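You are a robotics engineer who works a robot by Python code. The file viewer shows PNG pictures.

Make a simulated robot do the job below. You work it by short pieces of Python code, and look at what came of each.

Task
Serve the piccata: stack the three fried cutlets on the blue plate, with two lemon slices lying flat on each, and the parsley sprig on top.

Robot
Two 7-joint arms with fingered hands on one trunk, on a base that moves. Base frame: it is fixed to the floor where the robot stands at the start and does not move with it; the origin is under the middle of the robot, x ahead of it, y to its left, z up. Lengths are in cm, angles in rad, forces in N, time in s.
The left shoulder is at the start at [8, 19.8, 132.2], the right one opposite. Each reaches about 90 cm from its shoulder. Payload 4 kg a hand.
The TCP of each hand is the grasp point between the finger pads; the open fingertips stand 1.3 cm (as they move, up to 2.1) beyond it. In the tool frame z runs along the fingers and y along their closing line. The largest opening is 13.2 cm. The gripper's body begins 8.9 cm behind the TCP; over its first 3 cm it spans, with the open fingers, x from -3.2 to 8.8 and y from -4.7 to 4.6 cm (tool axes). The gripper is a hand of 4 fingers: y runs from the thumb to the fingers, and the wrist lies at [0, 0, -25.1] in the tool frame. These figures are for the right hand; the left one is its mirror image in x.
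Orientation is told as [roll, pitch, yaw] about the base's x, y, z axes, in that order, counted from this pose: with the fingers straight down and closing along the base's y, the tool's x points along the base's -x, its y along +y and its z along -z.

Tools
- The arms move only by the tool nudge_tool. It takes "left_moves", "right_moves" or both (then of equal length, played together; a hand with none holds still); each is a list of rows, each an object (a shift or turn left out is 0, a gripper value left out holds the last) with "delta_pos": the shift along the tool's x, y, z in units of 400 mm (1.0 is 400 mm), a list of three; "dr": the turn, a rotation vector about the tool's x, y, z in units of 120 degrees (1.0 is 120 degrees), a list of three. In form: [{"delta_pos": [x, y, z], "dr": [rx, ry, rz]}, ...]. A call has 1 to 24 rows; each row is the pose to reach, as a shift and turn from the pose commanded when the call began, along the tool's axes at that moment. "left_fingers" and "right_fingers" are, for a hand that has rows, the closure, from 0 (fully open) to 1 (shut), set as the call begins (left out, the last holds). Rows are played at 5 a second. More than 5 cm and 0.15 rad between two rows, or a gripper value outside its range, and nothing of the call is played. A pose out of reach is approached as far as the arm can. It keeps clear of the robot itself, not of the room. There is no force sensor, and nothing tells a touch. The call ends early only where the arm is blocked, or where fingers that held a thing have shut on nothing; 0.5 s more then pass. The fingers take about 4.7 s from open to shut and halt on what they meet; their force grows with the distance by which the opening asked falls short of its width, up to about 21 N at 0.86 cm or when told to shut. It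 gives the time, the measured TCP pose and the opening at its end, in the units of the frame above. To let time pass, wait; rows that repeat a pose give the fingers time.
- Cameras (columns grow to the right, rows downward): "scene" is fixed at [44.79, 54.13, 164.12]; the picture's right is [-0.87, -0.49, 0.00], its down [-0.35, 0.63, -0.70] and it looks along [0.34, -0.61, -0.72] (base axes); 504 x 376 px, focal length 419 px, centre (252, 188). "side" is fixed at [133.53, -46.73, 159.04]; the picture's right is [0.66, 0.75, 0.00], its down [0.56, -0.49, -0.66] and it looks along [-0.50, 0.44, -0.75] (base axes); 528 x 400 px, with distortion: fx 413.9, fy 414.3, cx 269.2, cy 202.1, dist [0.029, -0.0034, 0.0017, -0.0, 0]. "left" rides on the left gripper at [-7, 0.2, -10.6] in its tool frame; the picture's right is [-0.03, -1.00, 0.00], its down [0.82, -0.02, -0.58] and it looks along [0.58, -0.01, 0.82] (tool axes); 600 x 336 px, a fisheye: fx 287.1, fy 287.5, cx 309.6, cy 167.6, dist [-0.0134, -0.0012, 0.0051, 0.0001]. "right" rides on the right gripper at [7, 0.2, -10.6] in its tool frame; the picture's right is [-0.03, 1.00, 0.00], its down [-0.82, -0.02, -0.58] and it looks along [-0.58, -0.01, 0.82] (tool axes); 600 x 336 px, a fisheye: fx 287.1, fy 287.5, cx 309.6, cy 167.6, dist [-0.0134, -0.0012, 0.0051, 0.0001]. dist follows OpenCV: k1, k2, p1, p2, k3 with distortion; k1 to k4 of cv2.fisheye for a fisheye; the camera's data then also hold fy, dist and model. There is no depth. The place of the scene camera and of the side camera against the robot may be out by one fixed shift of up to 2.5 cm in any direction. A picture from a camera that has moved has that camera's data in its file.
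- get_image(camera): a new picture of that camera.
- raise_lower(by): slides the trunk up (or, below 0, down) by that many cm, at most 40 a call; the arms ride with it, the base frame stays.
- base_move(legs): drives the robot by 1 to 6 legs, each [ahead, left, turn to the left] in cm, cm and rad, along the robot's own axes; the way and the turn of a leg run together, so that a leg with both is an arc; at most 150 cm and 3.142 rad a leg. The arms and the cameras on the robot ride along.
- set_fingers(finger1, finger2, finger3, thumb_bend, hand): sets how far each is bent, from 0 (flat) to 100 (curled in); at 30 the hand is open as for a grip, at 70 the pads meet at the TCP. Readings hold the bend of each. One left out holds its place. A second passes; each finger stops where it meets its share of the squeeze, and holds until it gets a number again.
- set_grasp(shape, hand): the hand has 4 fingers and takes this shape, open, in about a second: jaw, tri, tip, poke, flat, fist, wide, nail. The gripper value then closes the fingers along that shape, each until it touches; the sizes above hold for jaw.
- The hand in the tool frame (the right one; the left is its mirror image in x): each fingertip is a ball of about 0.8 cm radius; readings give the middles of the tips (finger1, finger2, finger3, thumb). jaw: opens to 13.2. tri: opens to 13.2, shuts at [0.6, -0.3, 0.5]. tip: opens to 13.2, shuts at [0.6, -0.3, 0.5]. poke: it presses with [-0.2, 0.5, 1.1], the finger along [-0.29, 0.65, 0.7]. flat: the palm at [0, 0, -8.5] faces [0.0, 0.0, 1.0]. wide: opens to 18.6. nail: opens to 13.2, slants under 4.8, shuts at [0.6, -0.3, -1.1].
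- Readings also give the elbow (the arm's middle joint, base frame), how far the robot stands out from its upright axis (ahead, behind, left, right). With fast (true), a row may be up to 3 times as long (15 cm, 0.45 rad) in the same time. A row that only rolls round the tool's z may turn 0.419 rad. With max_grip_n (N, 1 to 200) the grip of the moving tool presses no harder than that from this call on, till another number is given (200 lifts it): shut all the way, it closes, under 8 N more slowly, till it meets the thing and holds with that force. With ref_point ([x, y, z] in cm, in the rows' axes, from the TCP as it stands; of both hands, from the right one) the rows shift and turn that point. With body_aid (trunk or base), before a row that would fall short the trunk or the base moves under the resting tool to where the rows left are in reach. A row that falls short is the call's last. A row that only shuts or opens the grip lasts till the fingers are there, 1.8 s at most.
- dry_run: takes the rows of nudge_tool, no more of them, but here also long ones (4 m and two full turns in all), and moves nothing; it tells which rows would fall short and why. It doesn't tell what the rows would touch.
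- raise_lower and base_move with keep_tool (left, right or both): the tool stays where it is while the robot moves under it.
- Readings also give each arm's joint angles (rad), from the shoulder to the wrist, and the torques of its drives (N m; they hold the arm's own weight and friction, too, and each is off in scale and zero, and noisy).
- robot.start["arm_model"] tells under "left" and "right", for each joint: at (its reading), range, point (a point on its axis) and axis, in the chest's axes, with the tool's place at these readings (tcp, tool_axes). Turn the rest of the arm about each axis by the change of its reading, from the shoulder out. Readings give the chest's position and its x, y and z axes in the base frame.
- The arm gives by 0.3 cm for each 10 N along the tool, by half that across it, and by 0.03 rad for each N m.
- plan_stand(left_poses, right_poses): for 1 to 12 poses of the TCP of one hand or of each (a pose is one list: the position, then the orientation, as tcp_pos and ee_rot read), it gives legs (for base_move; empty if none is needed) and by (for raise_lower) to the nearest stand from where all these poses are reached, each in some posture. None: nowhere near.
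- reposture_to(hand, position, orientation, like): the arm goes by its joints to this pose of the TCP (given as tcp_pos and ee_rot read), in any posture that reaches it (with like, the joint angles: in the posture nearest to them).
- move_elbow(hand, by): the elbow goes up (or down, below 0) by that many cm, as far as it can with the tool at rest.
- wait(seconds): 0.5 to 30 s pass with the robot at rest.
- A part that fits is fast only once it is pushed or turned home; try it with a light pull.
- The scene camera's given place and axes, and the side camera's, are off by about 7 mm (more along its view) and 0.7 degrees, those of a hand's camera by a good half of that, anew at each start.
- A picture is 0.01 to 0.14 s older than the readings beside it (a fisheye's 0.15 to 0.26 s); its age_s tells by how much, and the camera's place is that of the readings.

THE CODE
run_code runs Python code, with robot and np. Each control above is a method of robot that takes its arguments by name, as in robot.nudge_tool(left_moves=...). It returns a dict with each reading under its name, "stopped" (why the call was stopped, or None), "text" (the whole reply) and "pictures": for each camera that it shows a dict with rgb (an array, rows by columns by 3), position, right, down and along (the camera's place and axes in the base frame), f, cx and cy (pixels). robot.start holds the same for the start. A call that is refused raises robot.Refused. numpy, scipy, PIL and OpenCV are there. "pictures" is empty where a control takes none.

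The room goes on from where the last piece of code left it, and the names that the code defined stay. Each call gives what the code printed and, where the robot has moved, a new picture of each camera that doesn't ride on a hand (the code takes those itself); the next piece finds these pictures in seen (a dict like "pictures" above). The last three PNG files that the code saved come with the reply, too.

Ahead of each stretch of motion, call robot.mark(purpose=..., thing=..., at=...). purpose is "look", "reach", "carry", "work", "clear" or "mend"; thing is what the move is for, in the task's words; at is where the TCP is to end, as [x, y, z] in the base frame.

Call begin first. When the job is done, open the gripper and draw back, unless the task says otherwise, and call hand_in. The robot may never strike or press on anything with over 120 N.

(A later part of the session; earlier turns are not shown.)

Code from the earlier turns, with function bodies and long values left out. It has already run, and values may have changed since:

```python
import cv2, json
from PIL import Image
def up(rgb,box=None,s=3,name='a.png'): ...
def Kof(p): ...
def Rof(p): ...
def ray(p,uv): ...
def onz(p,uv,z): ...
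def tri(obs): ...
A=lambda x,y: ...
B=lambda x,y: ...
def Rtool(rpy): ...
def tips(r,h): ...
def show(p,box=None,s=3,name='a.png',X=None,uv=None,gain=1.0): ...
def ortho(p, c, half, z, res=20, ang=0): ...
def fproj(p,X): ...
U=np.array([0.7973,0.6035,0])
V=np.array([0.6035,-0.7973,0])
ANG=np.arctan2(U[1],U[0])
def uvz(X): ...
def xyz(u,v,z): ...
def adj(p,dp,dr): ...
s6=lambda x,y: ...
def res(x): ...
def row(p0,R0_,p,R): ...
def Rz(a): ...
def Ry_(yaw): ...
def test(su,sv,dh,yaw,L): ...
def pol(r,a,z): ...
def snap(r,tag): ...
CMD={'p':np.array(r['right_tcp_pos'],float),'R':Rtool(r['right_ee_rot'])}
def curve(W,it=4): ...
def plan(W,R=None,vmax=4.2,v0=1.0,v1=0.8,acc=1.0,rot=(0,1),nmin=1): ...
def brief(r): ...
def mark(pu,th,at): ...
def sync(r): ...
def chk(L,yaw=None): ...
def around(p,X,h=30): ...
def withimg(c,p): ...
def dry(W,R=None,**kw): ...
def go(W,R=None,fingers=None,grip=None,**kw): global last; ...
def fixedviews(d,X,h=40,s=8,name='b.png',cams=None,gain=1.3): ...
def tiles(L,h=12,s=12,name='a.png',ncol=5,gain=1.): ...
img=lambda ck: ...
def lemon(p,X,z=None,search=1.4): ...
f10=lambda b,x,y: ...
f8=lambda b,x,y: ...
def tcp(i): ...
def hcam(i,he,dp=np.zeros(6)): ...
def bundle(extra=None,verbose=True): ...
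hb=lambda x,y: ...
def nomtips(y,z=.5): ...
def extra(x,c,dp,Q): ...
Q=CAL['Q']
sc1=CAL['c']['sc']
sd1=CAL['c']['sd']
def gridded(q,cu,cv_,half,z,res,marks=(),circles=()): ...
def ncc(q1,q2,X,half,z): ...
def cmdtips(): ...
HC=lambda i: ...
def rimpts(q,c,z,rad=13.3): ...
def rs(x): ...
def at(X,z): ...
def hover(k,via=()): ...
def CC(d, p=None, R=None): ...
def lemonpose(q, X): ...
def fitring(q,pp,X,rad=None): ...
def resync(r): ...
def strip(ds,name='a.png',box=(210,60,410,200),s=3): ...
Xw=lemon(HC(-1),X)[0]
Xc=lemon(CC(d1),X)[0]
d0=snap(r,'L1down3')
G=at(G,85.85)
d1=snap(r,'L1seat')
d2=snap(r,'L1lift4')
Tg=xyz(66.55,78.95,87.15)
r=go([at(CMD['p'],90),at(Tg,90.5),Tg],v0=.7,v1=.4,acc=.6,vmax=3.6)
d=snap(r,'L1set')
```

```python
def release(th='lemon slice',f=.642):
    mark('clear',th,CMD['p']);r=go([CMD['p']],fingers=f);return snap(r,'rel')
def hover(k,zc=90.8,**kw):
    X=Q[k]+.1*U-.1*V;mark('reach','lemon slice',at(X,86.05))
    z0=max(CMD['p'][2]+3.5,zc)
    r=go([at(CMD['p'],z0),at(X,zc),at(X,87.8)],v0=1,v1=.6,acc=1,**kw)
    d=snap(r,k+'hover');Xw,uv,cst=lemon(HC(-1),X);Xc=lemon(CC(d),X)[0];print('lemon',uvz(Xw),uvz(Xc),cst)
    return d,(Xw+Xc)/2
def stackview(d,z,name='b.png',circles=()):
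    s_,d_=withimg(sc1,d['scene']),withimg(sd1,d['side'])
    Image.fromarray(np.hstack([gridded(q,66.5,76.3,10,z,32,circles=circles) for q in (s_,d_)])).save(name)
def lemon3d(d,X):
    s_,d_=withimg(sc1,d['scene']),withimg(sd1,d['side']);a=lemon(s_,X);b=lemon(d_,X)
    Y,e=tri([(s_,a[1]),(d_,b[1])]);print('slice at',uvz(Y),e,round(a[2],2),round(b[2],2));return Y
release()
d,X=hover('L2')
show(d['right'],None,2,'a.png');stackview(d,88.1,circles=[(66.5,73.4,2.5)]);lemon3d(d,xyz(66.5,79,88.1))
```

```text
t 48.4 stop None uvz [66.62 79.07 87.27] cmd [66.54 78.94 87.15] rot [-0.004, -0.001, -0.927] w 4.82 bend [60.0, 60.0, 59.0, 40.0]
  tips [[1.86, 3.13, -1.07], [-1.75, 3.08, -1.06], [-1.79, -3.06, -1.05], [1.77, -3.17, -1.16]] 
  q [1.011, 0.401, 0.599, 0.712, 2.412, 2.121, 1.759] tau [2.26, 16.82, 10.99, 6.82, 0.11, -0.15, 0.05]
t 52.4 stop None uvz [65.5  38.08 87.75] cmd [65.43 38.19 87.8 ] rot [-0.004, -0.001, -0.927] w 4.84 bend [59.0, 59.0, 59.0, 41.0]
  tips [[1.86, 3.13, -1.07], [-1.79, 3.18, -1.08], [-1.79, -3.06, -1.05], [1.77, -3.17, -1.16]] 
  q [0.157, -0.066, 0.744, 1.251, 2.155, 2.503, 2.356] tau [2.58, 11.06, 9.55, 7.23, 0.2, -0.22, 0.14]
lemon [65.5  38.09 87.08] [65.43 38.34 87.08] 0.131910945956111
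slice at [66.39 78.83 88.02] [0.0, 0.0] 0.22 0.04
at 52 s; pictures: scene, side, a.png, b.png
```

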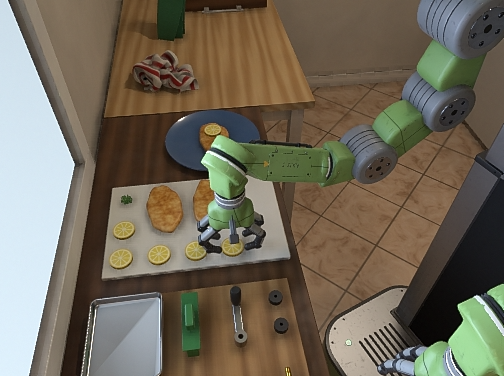

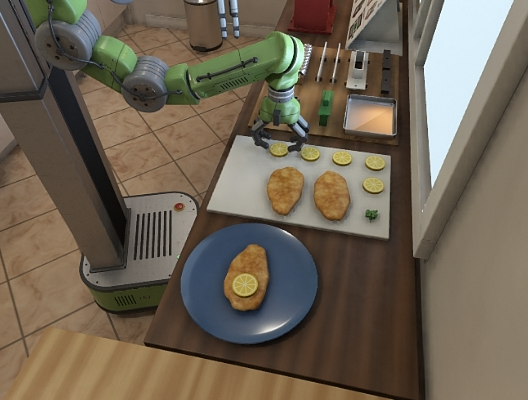

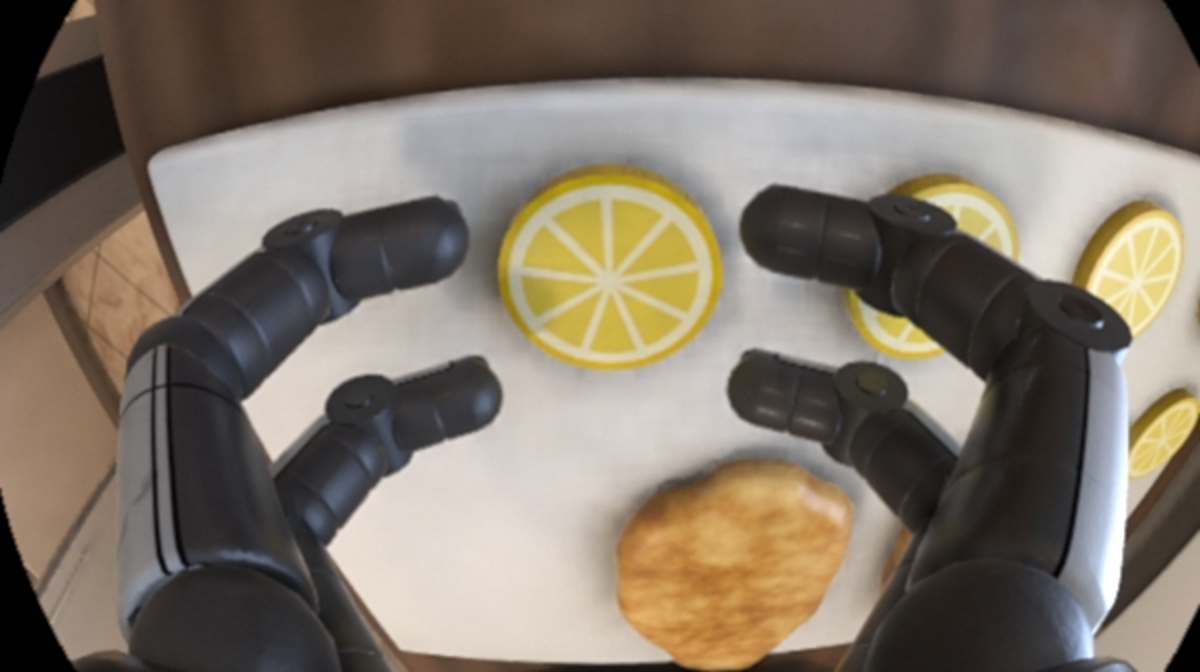

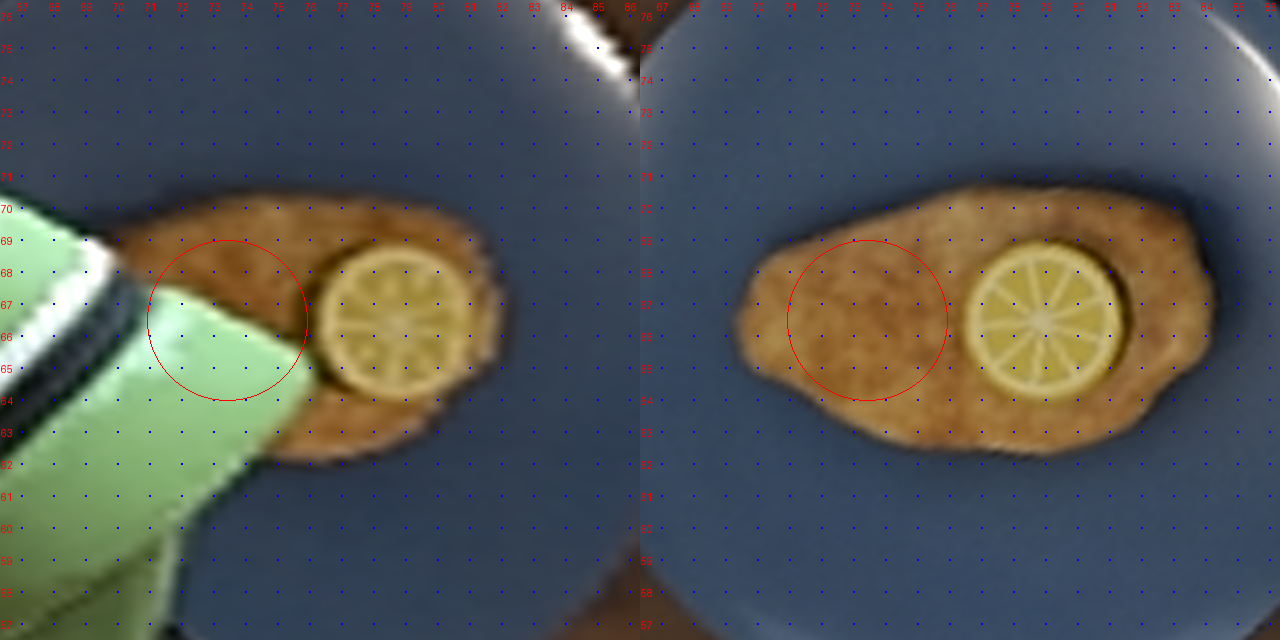

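```python
def play(Ps,**k):
    global last
    rows=[row(CMD['p'],CMD['R'],a,CMD['R']) for a in Ps]
    r=robot.nudge_tool(right_moves=rows,**k);CMD['p']=np.array(Ps[-1]);last=r;brief(r)
    if r['stopped'] or 'out of reach' in r['text']: print(r['text']);sync(r);raise RuntimeError('stopped')
    return r
def pick(X,Tg,dz=0):
    G=at(X,86.07+dz);mark('reach','lemon slice',G)
    r=go([G],v0=.7,v1=.35,acc=.4)
    r=play([G,G-[0,0,.1],G-[0,0,.2]],right_fingers=1.,max_grip_n=3.)
    d1=snap(r,'grip');u1=lemon(HC(-1),at(G,87.07))
    mark('carry','lemon slice',Tg)
    r=go([G+[0,0,1.5]],v0=.35,v1=1,acc=.3)
    d2=snap(r,'lift');u2=lemon(HC(-1),at(G,88.55))
    print('hub px',u1[1],u2[1],'rel',uvz(u2[0]-np.array(r['right_tcp_pos'])))
    strip([d1,d2],box=(190,60,430,230),s=3)
    return np.linalg.norm(u1[1]-u2[1])<3 and r['right_width']>3.0
def put(Tg,zc=None):
    zc=zc or Tg[2]+3.2
    r=go([at(CMD['p'],max(90.3,zc-1)),at(Tg,zc+.3),Tg],v0=.9,v1=.4,acc=.7,vmax=3.8)
    d=snap(r,'set');u=lemon(HC(-1),Tg+[0,0,1]);print('hub px',u[1],uvz(u[0]));return d
Tg=xyz(66.55,73.3,87.15)
if pick(X,Tg):
    d=put(Tg);show(d['right'],None,2,'b.png',gain=1.2)
```

```text
t 53.3 stop None uvz [65.61 38.07 86.17] cmd [65.46 38.22 86.07] rot [-0.004, -0.001, -0.927] w 4.84 bend [59.0, 59.0, 59.0, 41.0]
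  tips [[1.86, 3.13, -1.07], [-1.79, 3.18, -1.08], [-1.79, -3.06, -1.05], [1.77, -3.17, -1.16]] 
  q [0.157, -0.051, 0.682, 1.264, 2.206, 2.436, 2.405] tau [2.32, 11.01, 9.89, 7.07, 0.18, -0.22, 0.14]
t 54.7 stop None uvz [65.59 38.12 86.14] cmd [65.46 38.22 85.87] rot [-0.002, -0.001, -0.927] w 3.36 bend [66.0, 64.0, 64.0, 48.0]
  tips [[1.78, 2.25, -1.03], [-1.86, 2.44, -1.12], [-1.78, -2.61, -0.94], [1.8, -2.52, -1.17]] 
  q [0.159, -0.051, 0.679, 1.265, 2.21, 2.431, 2.407] tau [2.44, 10.64, 8.13, 5.47, 0.14, -0.18, 0.2]
t 55.8 stop None uvz [65.51 38.33 87.52] cmd [65.46 38.22 87.57] rot [-0.004, -0.001, -0.927] w 3.35 bend [66.0, 64.0, 64.0, 48.0]
  tips [[1.78, 2.25, -1.03], [-1.86, 2.44, -1.12], [-1.76, -2.53, -1.01], [1.8, -2.52, -1.17]] 
  q [0.161, -0.063, 0.73, 1.258, 2.162, 2.494, 2.358] tau [2.45, 10.97, 9.61, 6.85, -0.02, -0.08, 0.1]
hub px [302.29 158.  ] [302.41 158.23] rel [-0.16 -0.15  1.03]
t 59.2 stop None uvz [66.44 73.54 87.21] cmd [66.54 73.29 87.15] rot [-0.004, -0.001, -0.927] w 3.35 bend [66.0, 64.0, 64.0, 48.0]
  tips [[1.78, 2.25, -1.03], [-1.86, 2.44, -1.12], [-1.76, -2.53, -1.01], [1.8, -2.52, -1.17]] 
  q [0.925, 0.257, 0.627, 0.911, 2.332, 2.251, 1.765] tau [2.68, 15.7, 10.31, 6.84, 0.17, -0.26, 0.15]
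hub px [286.18 122.53] [65.89 71.88 88.15]
at 59 s; pictures: scene, side, a.png, b.png
```

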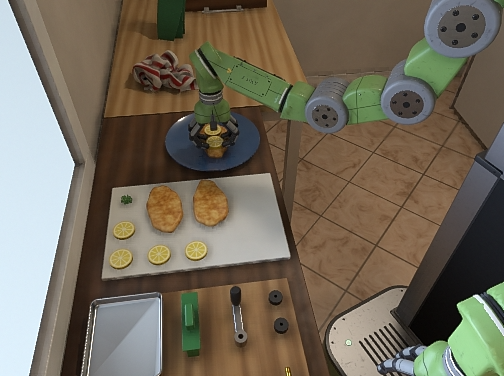

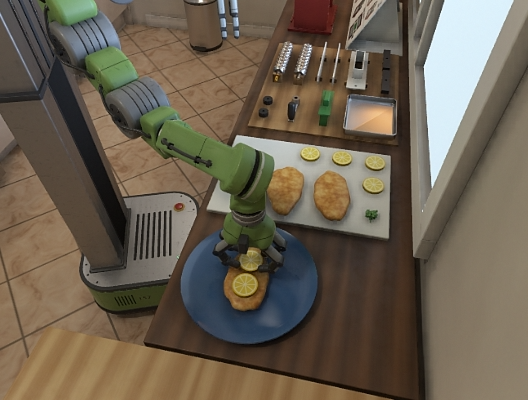

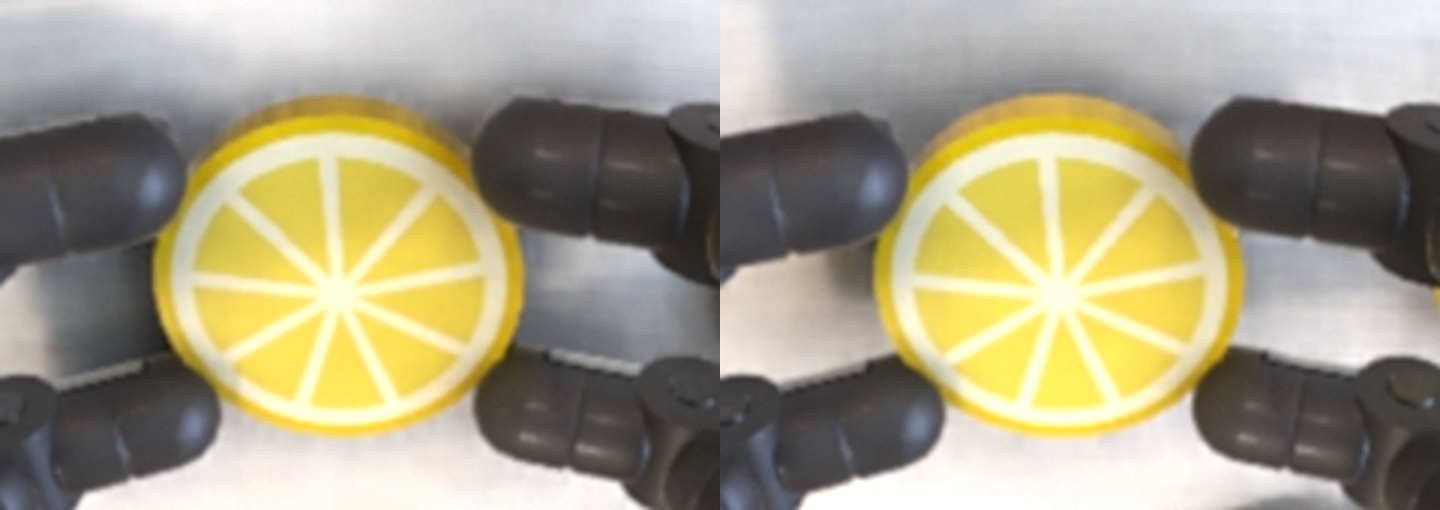

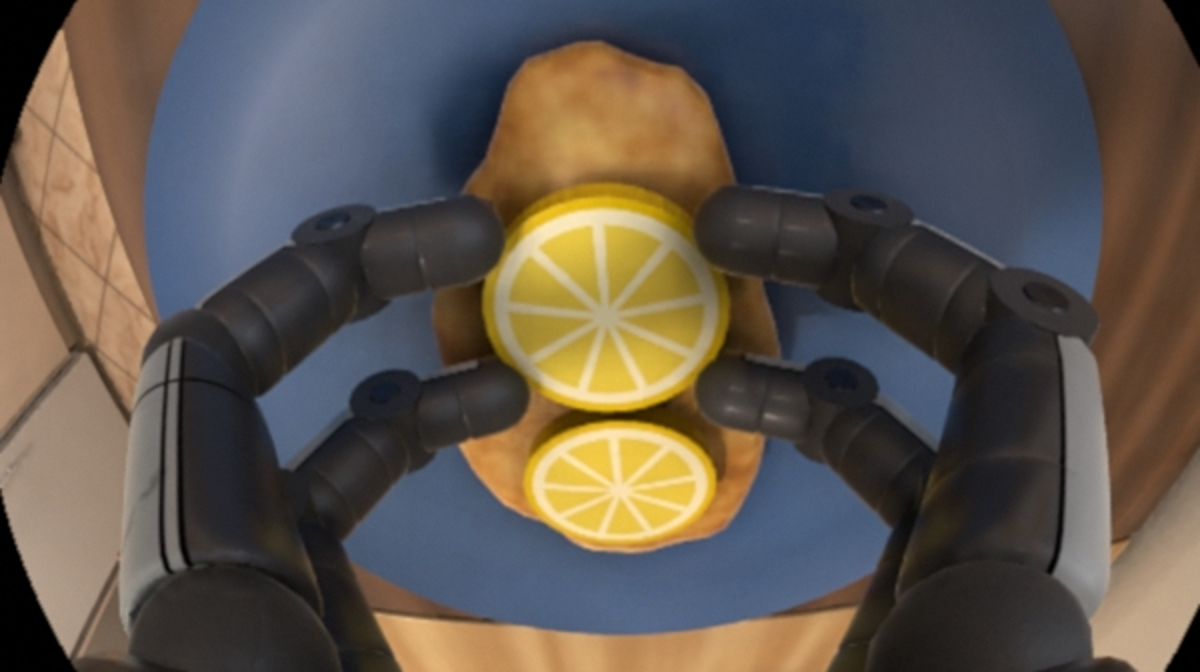

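```python
def outline(q,c,z,half=9.5,res=20):
    im=ortho(q,c,half,z,res,ANG).astype(float);m=((im[...,0]-im[...,2])>.38*im[...,0])&(im[...,0]>95)&(im[...,1]<.85*im[...,0])
    m=cv2.morphologyEx(m.astype(np.uint8),cv2.MORPH_OPEN,np.ones((5,5)));n,lab=cv2.connectedComponents(m);m=(lab==lab[len(m)//2,len(m)//2])
    iy,ix=np.nonzero(m);cu,cv_=uvz(c)[:2];uu=cu-(iy-len(m)/2+.5)/res;vv=cv_+(ix-len(m)/2+.5)/res
    w,e=np.linalg.eigh(np.cov(uu,vv));ax=e[:,1]*np.sign(e[1,1])
    print('centroid',round(uu.mean(),2),round(vv.mean(),2),'u',uu.min().round(2),uu.max().round(2),'v',vv.min().round(2),vv.max().round(2),'axis deg',np.degrees(np.arctan2(ax[0],ax[1])).round(1))
    return uu,vv
for c in (xyz(69.4,52,0),xyz(80.2,51.6,0)):
    for q in (sc1,sd1,HC(1)):
        uu,vv=outline(q,c,87.1)
    uu,vv=outline(sd1,c,87.1)
    print([(v,uu[abs(vv-v)<.1].min().round(2).item(),uu[abs(vv-v)<.1].max().round(2).item()) for v in range(48,57)])
Image.fromarray(np.hstack([gridded(q,75,52,11,87.1,32) for q in (sd1,HC(1))])).save('a.png')
```

```text
centroid 69.35 51.78 u 65.02 73.42 v 44.42 60.02 axis deg 2.1
centroid 69.27 51.6 u 65.02 73.32 v 44.47 59.37 axis deg 1.6
centroid 69.17 52.27 u 64.82 73.57 v 44.62 60.42 axis deg 10.4
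centroid 69.27 51.6 u 65.02 73.32 v 44.47 59.37 axis deg 1.6
[(48, 65.22, 73.17), (49, 65.12, 73.27), (50, 65.12, 73.32), (51, 65.02, 73.27), (52, 65.02, 73.32), (53, 65.22, 73.12), (54, 65.47, 73.12), (55, 65.87, 72.72), (56, 66.42, 72.37)]
centroid 80.19 51.62 u 75.82 84.57 v 44.02 59.32 axis deg 8.8
centroid 80.17 51.37 u 75.87 84.52 v 43.97 58.57 axis deg 8.0
centroid 80.22 51.68 u 75.37 84.97 v 44.07 59.32 axis deg 13.0
centroid 80.17 51.37 u 75.87 84.52 v 43.97 58.57 axis deg 8.0
[(48, 76.07, 83.37), (49, 75.87, 83.72), (50, 75.92, 84.02), (51, 76.07, 84.27), (52, 76.12, 84.32), (53, 76.17, 84.52), (54, 76.42, 84.32), (55, 76.77, 84.12), (56, 77.17, 83.77)]
at 59 s; pictures: a.png
```

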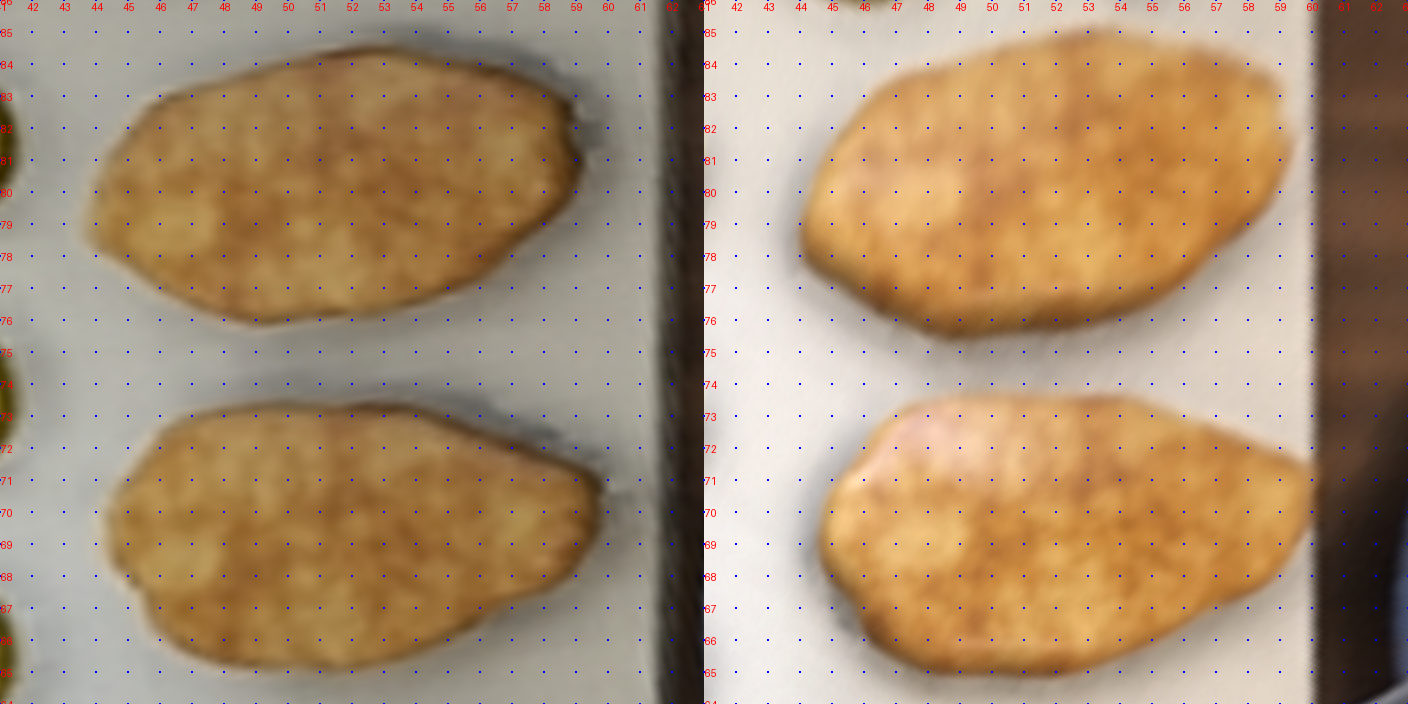

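```python
release()
X=xyz(69.2,51.6,87.68);mark('reach','second cutlet',X)
r=go([at(CMD['p'],92.5),at(X,92.5),at(X,90)],fingers=.305,v0=1.1,v1=.6,acc=.9)
d=snap(r,'C2hover');T_=uvz(tips(r,'right'))
Image.fromarray(np.hstack([gridded(q,70,52,9,87.1,38,circles=[(a,b,.8) for a,b,_ in T_]) for q in (HC(-1),CC(d))])).save('a.png')
stackview(d,88.05);print(uvz(lemon(withimg(sd1,d['side']),xyz(66.4,73.3,88.05))[0]),uvz(lemon(withimg(sd1,d['side']),xyz(66.4,78.8,88.05))[0]))
show(d['right'],None,2,'c.png')
```

```text
t 61.1 stop None uvz [66.41 73.54 87.14] cmd [66.54 73.29 87.15] rot [-0.004, -0.001, -0.927] w 4.8 bend [59.0, 59.0, 59.0, 41.0]
  tips [[1.77, 3.08, -1.09], [-1.78, 3.09, -1.12], [-1.75, -3.26, -1.09], [1.81, -3.16, -1.09]] 
  q [0.923, 0.257, 0.625, 0.911, 2.332, 2.251, 1.766] tau [1.82, 14.8, 10.81, 7.33, 0.04, -0.13, 0.09]
t 63.6 stop None uvz [69.2  51.59 90.27] cmd [69.19 51.59 90.  ] rot [-0.004, -0.001, -0.927] w 9.06 bend [42.0, 42.0, 42.0, 43.0]
  tips [[1.76, 5.45, 0.49], [-1.86, 5.41, 0.58], [-1.73, -5.43, 0.45], [1.99, -5.51, 0.37]] 
  q [0.469, 0.054, 0.756, 1.14, 2.119, 2.546, 2.007] tau [2.99, 12.59, 10.13, 6.64, 0.17, -0.2, 0.14]
[66.3  73.36 88.05] [66.4  78.84 88.05]
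at 64 s; pictures: scene, side, a.png, b.png, c.png
```

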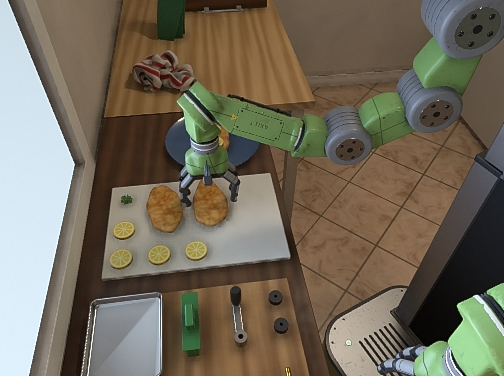

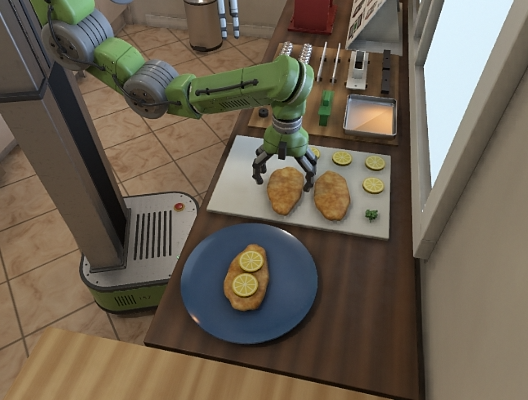

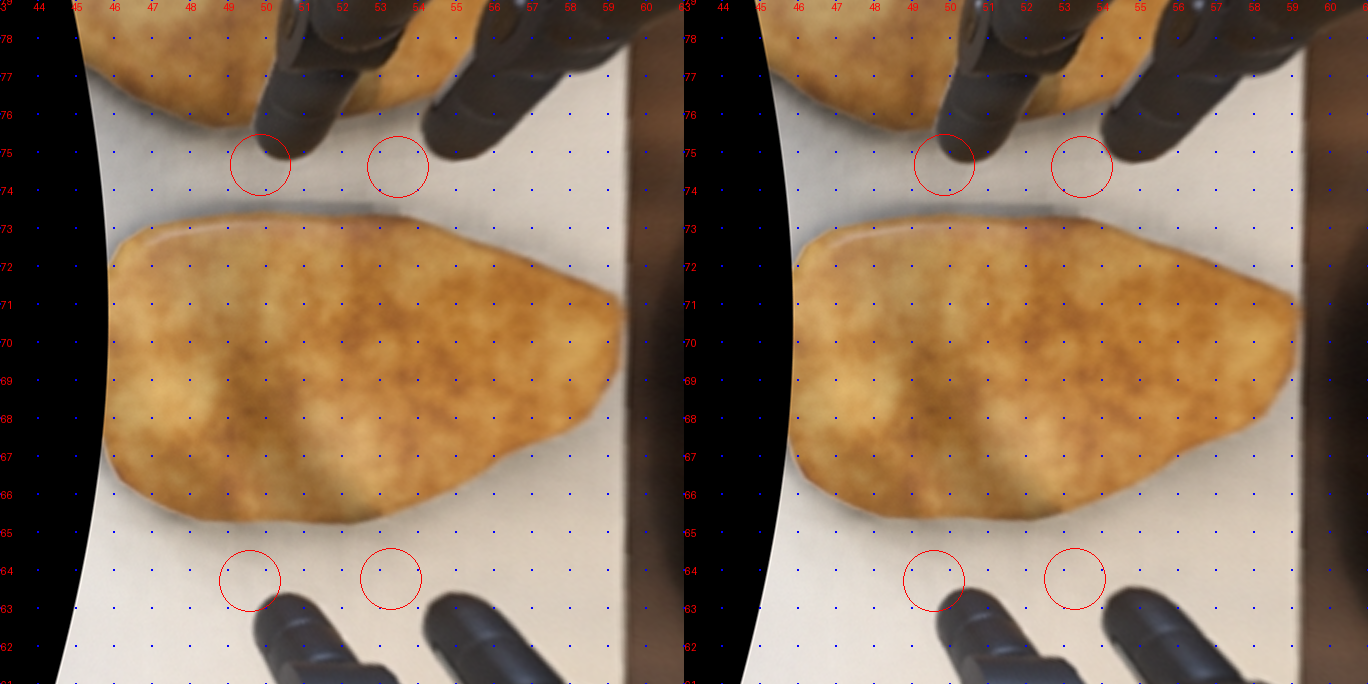

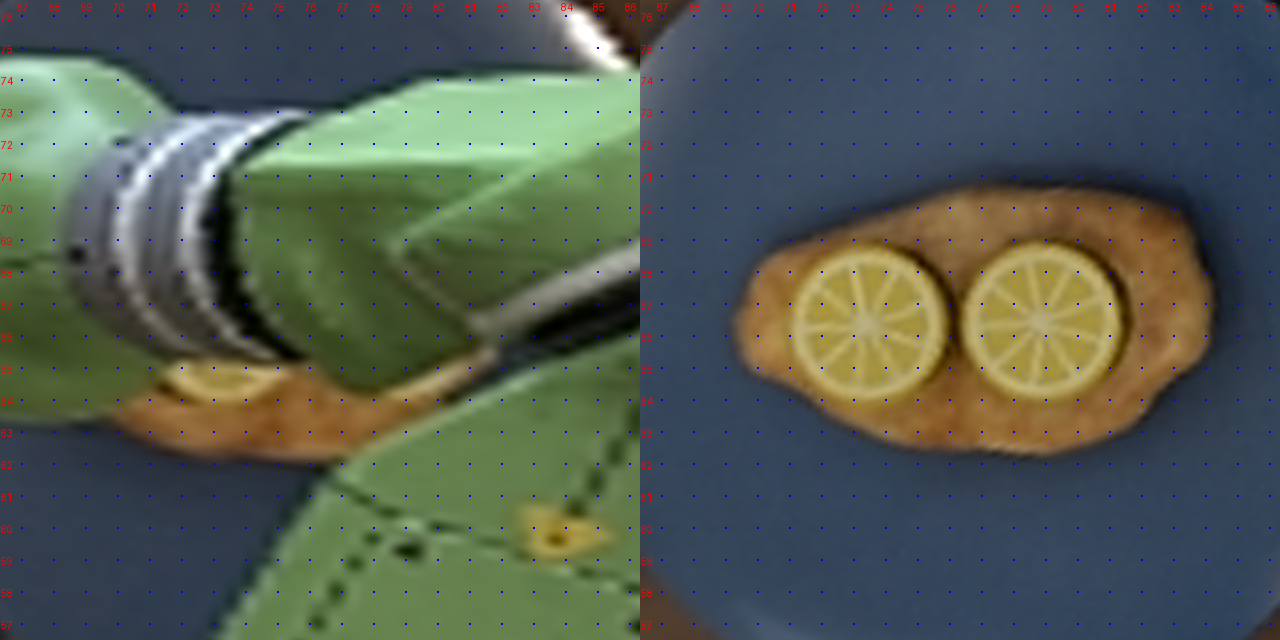

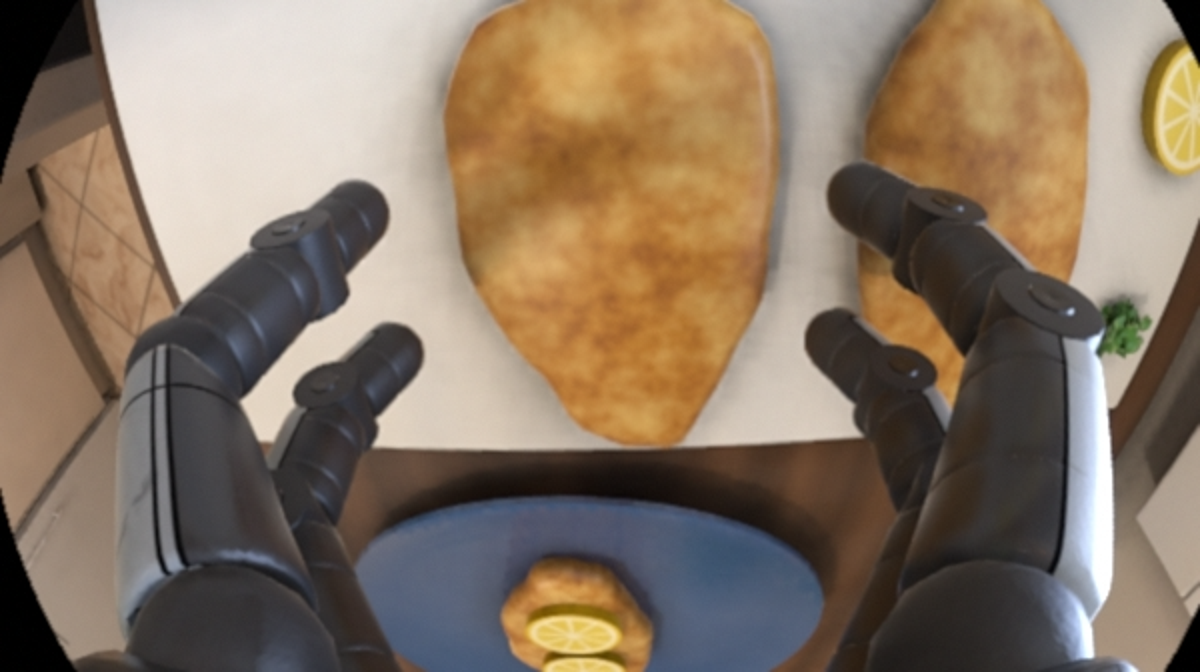

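```python
G=xyz(69.12,51.4,87.6);mark('reach','second cutlet',G)
r=go([G],v0=.8,v1=.4,acc=.4)
r=go([G],fingers=1,grip=8)
d1=snap(r,'C2grip');show(d1['right'],None,2,'a.png')
```

```text
t 64.7 stop None uvz [69.11 51.42 87.59] cmd [69.11 51.39 87.6 ] rot [-0.002, 0.0, -0.925] w 9.06 bend [42.0, 42.0, 42.0, 43.0]
  tips [[1.76, 5.45, 0.49], [-1.86, 5.41, 0.58], [-1.73, -5.43, 0.45], [1.99, -5.51, 0.37]] 
  q [0.466, 0.07, 0.658, 1.171, 2.197, 2.445, 2.089] tau [2.52, 12.8, 10.26, 6.59, 0.18, -0.19, 0.12]
t 66.1 stop None uvz [69.12 51.43 87.62] cmd [69.11 51.39 87.6 ] rot [-0.004, 0.002, -0.925] w 7.82 bend [45.0, 46.0, 48.0, 47.0]
  tips [[1.86, 4.85, 0.5], [-1.82, 4.69, 0.48], [-1.77, -4.4, 0.5], [1.89, -4.7, 0.48]] 
  q [0.466, 0.07, 0.66, 1.171, 2.196, 2.447, 2.087] tau [2.0, 12.97, 9.89, 6.2, 0.04, 0.03, 0.08]
at 66 s; pictures: scene, side, a.png
```

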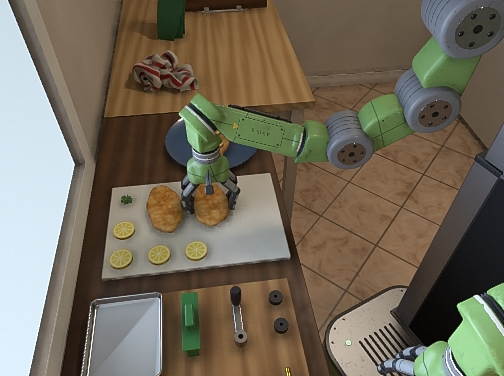

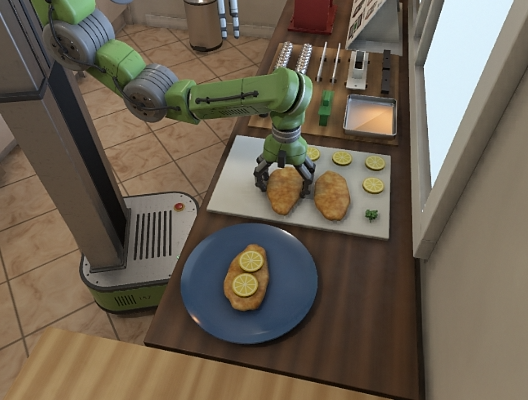

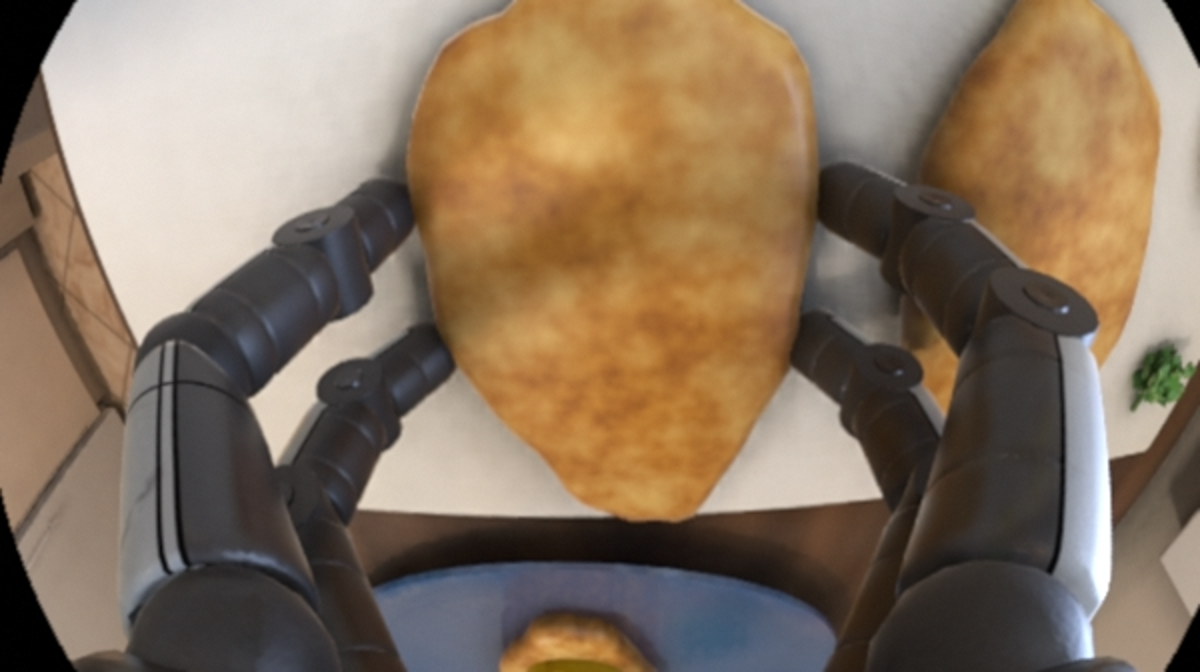

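```python
Tg=xyz(66.35,75.8,89.35);mark('carry','second cutlet',Tg)
r=go([at(G,93),at(G,93.5)+5*V,at(Tg,93.5),Tg],v0=.6,v1=.35,acc=.6,vmax=3.5)
d=snap(r,'C2set');show(d['right'],None,2,'a.png');fixedviews(d,tips(r,'right'),h=50,s=7)
```

```text
t 69.5 stop None uvz [66.46 75.75 89.3 ] cmd [66.34 75.79 89.35] rot [0.001, 0.001, -0.924] w 7.7 bend [45.0, 46.0, 48.0, 47.0]
  tips [[1.78, 4.77, 0.52], [-1.82, 4.69, 0.48], [-1.77, -4.4, 0.5], [1.89, -4.7, 0.48]] 
  q [0.965, 0.326, 0.576, 0.93, 2.293, 2.314, 1.682] tau [2.42, 16.26, 11.64, 7.32, 0.18, -0.22, 0.11]
scene (162, 83, 262, 183)
side (199, 218, 299, 318)
at 69 s; pictures: scene, side, a.png, b.png
```

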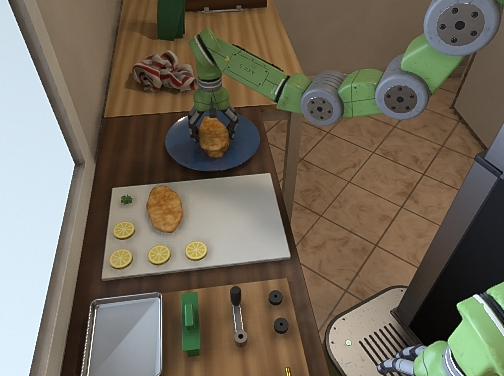

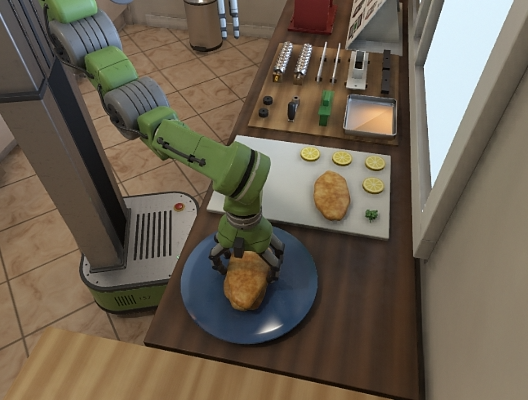

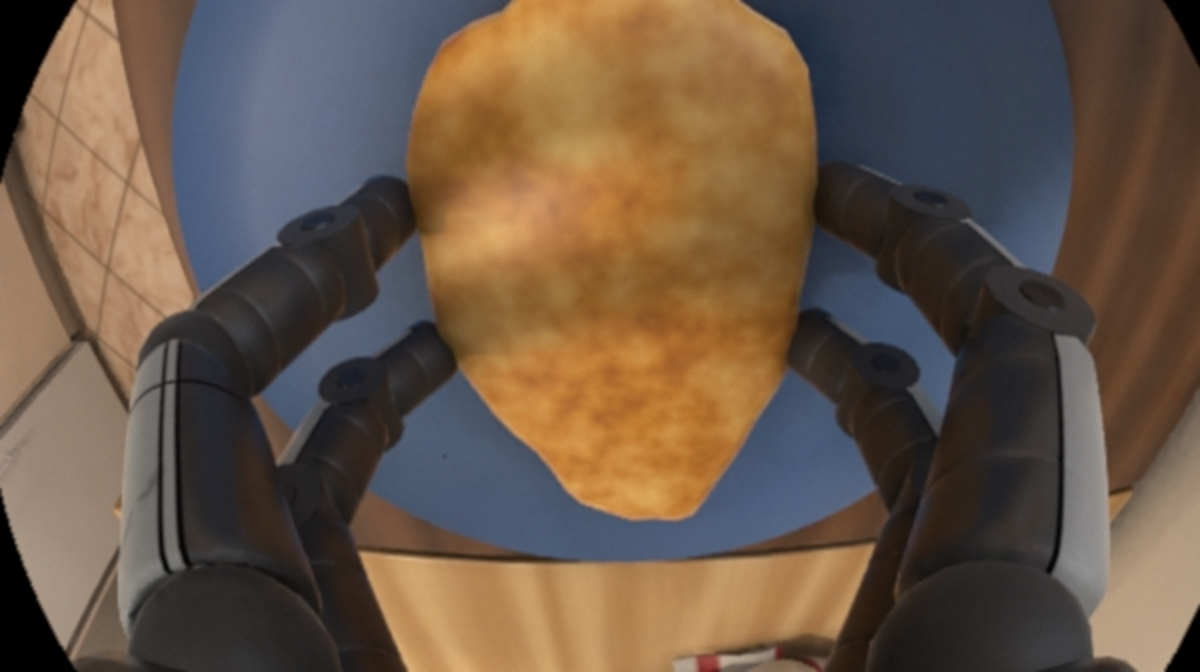

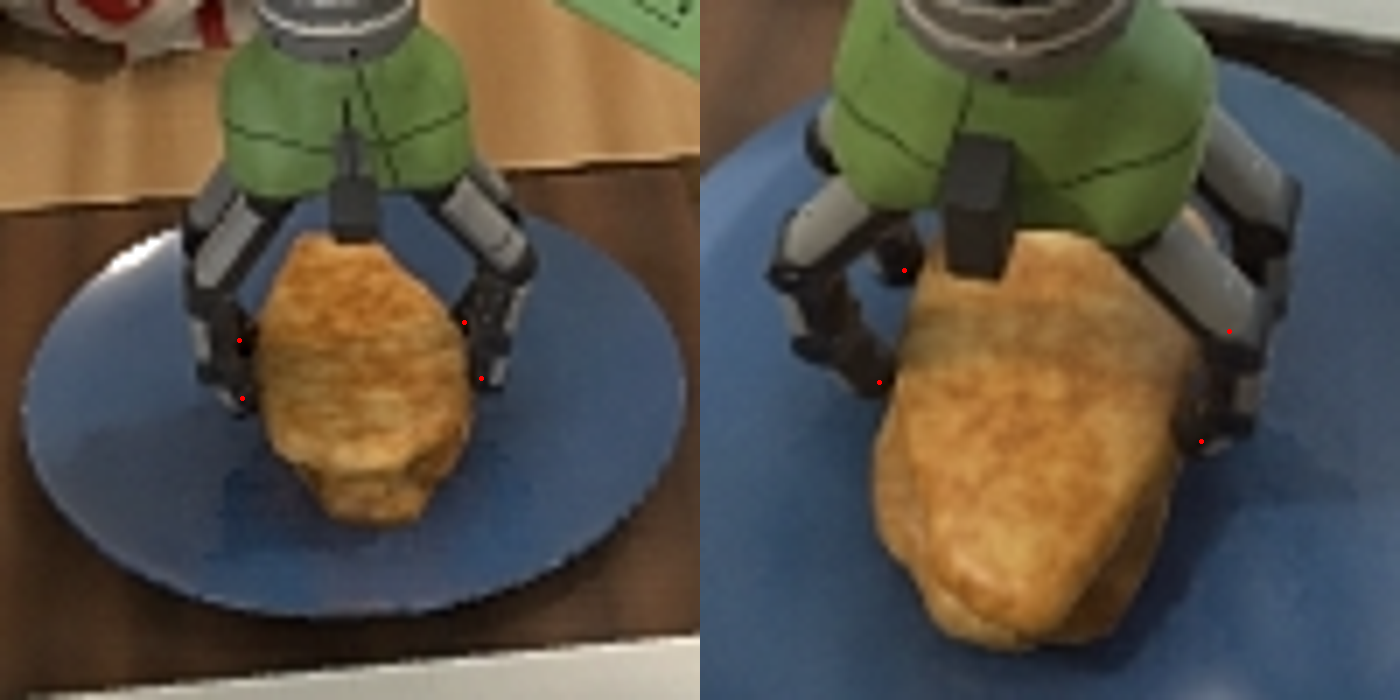

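```python
def hover2(k):
    X=Q[k]+.1*U-.1*V;mark('reach','lemon slice',at(X,86.05))
    r=go([CMD['p']-12*V+[0,0,.5],at(X,91.5),at(X,87.8)],fingers=.642,v0=1.5,v1=.6,acc=1)
    d=snap(r,k+'hover');Xw,uv,cst=lemon(HC(-1),X,search=.8);Xc=lemon(CC(d),X,search=.8)[0];print('lemon',uvz(Xw),uvz(Xc),cst)
    return d,(Xw+Xc)/2
release('second cutlet',.27)
mark('clear','second cutlet',Tg+[0,0,3.6]-.8*V)
r=go([Tg+[0,0,2.8],Tg+[0,0,3.6]-.8*V],v0=1,v1=2)
dd=snap(r,'C2up');qq=HC(-1)
d,X=hover2('L3')
zs=np.arange(88.5,91,.05)
for v in (72,76,80):
    n=[ncc(withimg(sc1,dd['scene']),withimg(sd1,d['side']),xyz(66.4,v,0),2.0,z) for z in zs];print(zs[np.argmax(n)],max(n))
    n=[ncc(withimg(sc1,d['scene']),withimg(sd1,d['side']),xyz(66.4,v,0),2.0,z) for z in zs];print(zs[np.argmax(n)],max(n))
show(d['right'],None,2,'a.png');stackview(d,89.6,circles=[(66.35,73.3,2.5),(66.4,78.7,2.5)])
```

```text
t 70.8 stop None uvz [66.49 75.82 89.45] cmd [66.34 75.79 89.35] rot [0.003, 0.001, -0.924] w 9.42 bend [41.0, 41.0, 41.0, 42.0]
  tips [[1.81, 5.58, 0.56], [-1.72, 5.55, 0.64], [-1.8, -5.61, 0.51], [1.85, -5.63, 0.58]] 
  q [0.965, 0.326, 0.578, 0.93, 2.293, 2.316, 1.682] tau [2.3, 15.7, 10.82, 6.82, 0.1, -0.12, 0.13]
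t 71.9 stop None uvz [66.34 75.09 92.85] cmd [66.34 74.99 92.95] rot [0.003, 0.0, -0.923] w 9.45 bend [41.0, 41.0, 41.0, 42.0]
  tips [[1.81, 5.58, 0.56], [-1.78, 5.55, 0.55], [-1.8, -5.61, 0.51], [1.85, -5.63, 0.58]] 
  q [0.953, 0.291, 0.693, 0.929, 2.189, 2.461, 1.59] tau [2.48, 15.87, 10.37, 6.47, 0.1, -0.22, 0.11]
t 75.4 stop None uvz [73.56 38.2  87.97] cmd [73.49 38.21 87.8 ] rot [0.001, 0.0, -0.923] w 4.78 bend [59.0, 59.0, 59.0, 42.0]
  tips [[1.83, 3.12, -1.06], [-1.78, 3.24, -1.13], [-1.82, -3.17, -1.1], [1.8, -3.21, -1.18]] 
  q [0.192, 0.353, 0.372, 1.145, 2.251, 2.374, 2.416] tau [2.43, 14.81, 10.05, 6.65, 0.11, -0.08, 0.06]
lemon [73.6  38.24 87.07] [73.46 38.15 87.07] 0.16052483579730994
89.44999999999995 0.8973753834699062
89.99999999999991 0.3990133861463205
89.49999999999994 0.9328648081778863
89.49999999999994 0.967939536244102
89.49999999999994 0.9127376253975915
89.49999999999994 0.9093114267648107
at 75 s; pictures: scene, side, a.png, b.png
```

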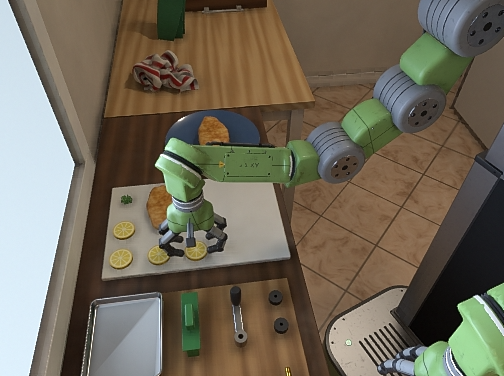

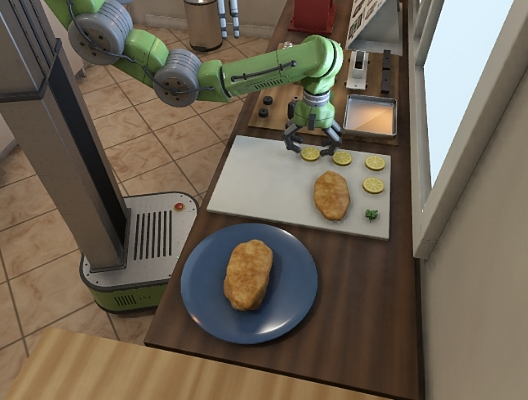

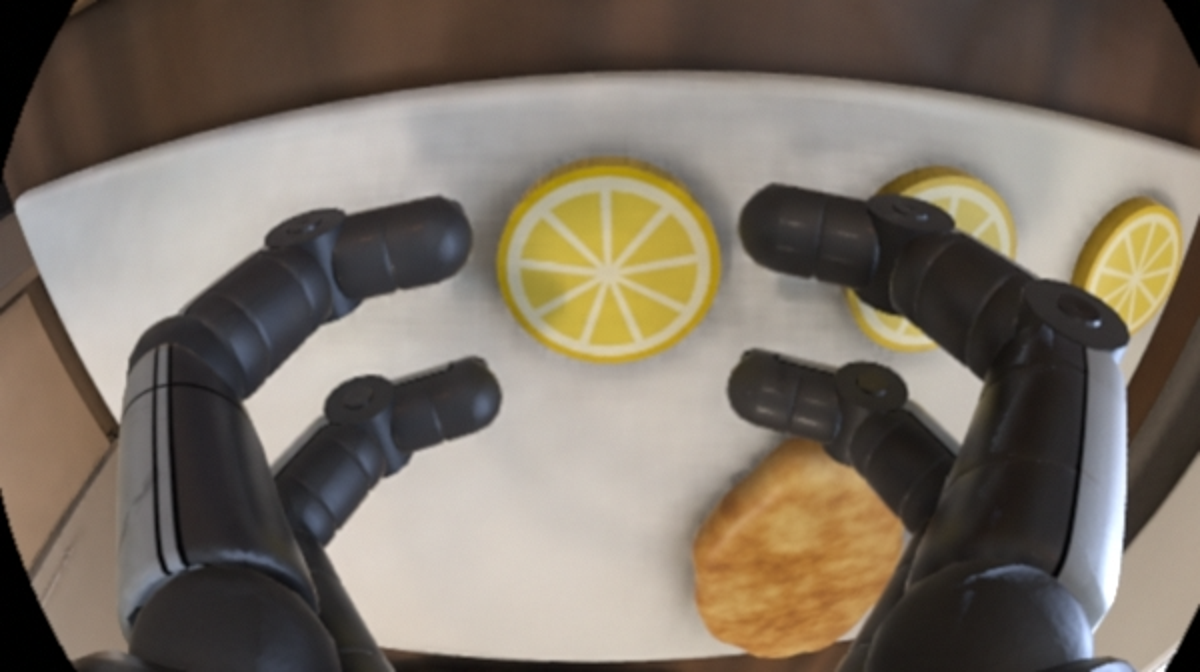

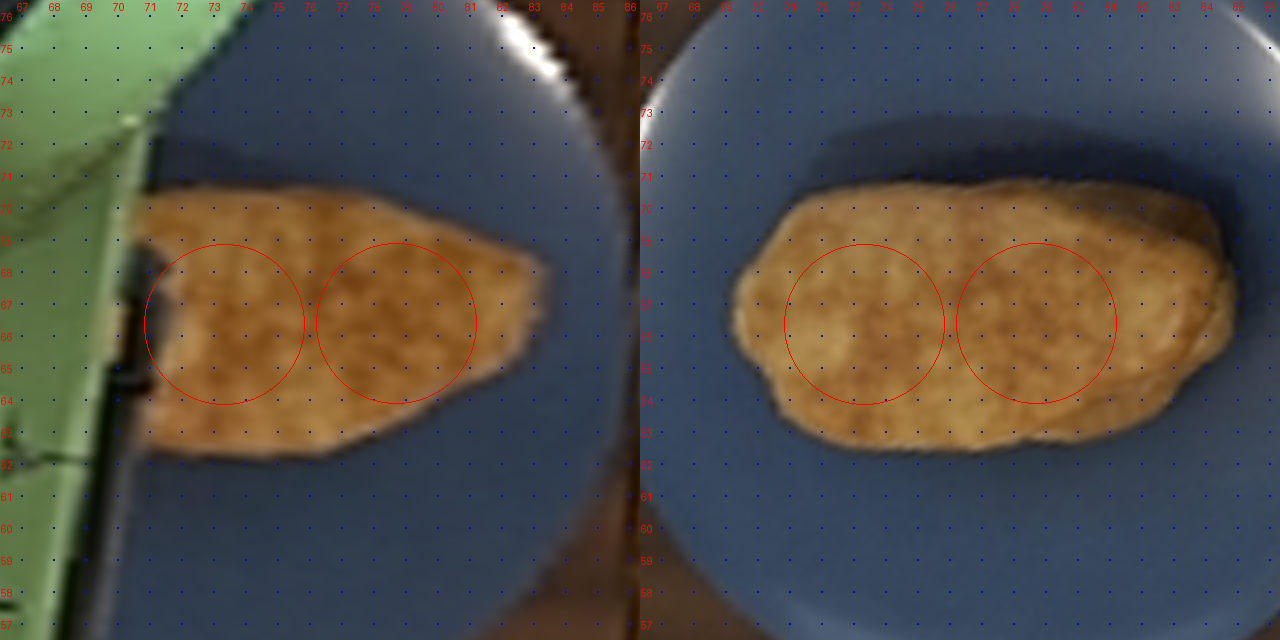

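```python
def put(Tg,zc=None):
    zc=zc or Tg[2]+3.2
    r=go([at(CMD['p'],max(90.3,zc-1)),at(Tg,zc+.3),Tg],v0=.9,v1=.4,acc=.7,vmax=3.8)
    d=snap(r,'set');u=lemon(HC(-1),Tg+[0,0,1],search=.6);print('hub px',u[1],uvz(u[0]));return d
Tg=xyz(66.8,78.85,89.4)
if pick(X,Tg):
    d=put(Tg);show(d['right'],None,2,'b.png',gain=1.2)
```

```text
t 76.3 stop None uvz [73.54 38.24 86.11] cmd [73.53 38.2  86.07] rot [0.001, 0.0, -0.924] w 4.78 bend [59.0, 59.0, 59.0, 42.0]
  tips [[1.83, 3.12, -1.06], [-1.78, 3.24, -1.13], [-1.82, -3.17, -1.1], [1.8, -3.21, -1.18]] 
  q [0.19, 0.36, 0.325, 1.141, 2.3, 2.3, 2.466] tau [2.4, 15.51, 10.09, 6.96, 0.22, -0.21, 0.14]
t 77.9 stop None uvz [73.59 38.23 86.04] cmd [73.53 38.2  85.87] rot [0.004, -0.001, -0.926] w 3.36 bend [66.0, 65.0, 64.0, 48.0]
  tips [[1.88, 2.25, -1.11], [-1.8, 2.48, -1.11], [-1.81, -2.46, -1.15], [1.75, -2.62, -1.1]] 
  q [0.19, 0.365, 0.318, 1.138, 2.309, 2.286, 2.475] tau [1.8, 13.91, 8.24, 5.47, 0.22, -0.31, 0.12]
t 79.0 stop None uvz [73.7  38.31 87.51] cmd [73.53 38.2  87.57] rot [0.004, -0.001, -0.926] w 3.4 bend [66.0, 65.0, 64.0, 48.0]
  tips [[1.88, 2.25, -1.11], [-1.8, 2.48, -1.11], [-1.81, -2.46, -1.15], [1.75, -2.62, -1.1]] 
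  q [0.19, 0.356, 0.36, 1.145, 2.262, 2.358, 2.428] tau [1.77, 16.12, 9.89, 6.36, 0.07, -0.09, 0.13]
hub px [302.29 157.49] [302.09 157.6 ] rel [-0.15 -0.18  1.04]
t 83.6 stop None uvz [66.78 78.8  89.56] cmd [66.79 78.84 89.4 ] rot [0.002, 0.001, -0.926] w 3.36 bend [66.0, 65.0, 64.0, 48.0]
  tips [[1.88, 2.25, -1.11], [-1.8, 2.48, -1.11], [-1.81, -2.46, -1.15], [1.75, -2.62, -1.1]] 
  q [1.007, 0.473, 0.398, 0.953, 2.304, 2.299, 1.651] tau [2.63, 16.85, 10.63, 6.9, -0.03, -0.04, 0.08]
hub px [287.52 124.45] [66.21 77.38 90.4 ]
at 84 s; pictures: scene, side, a.png, b.png
```

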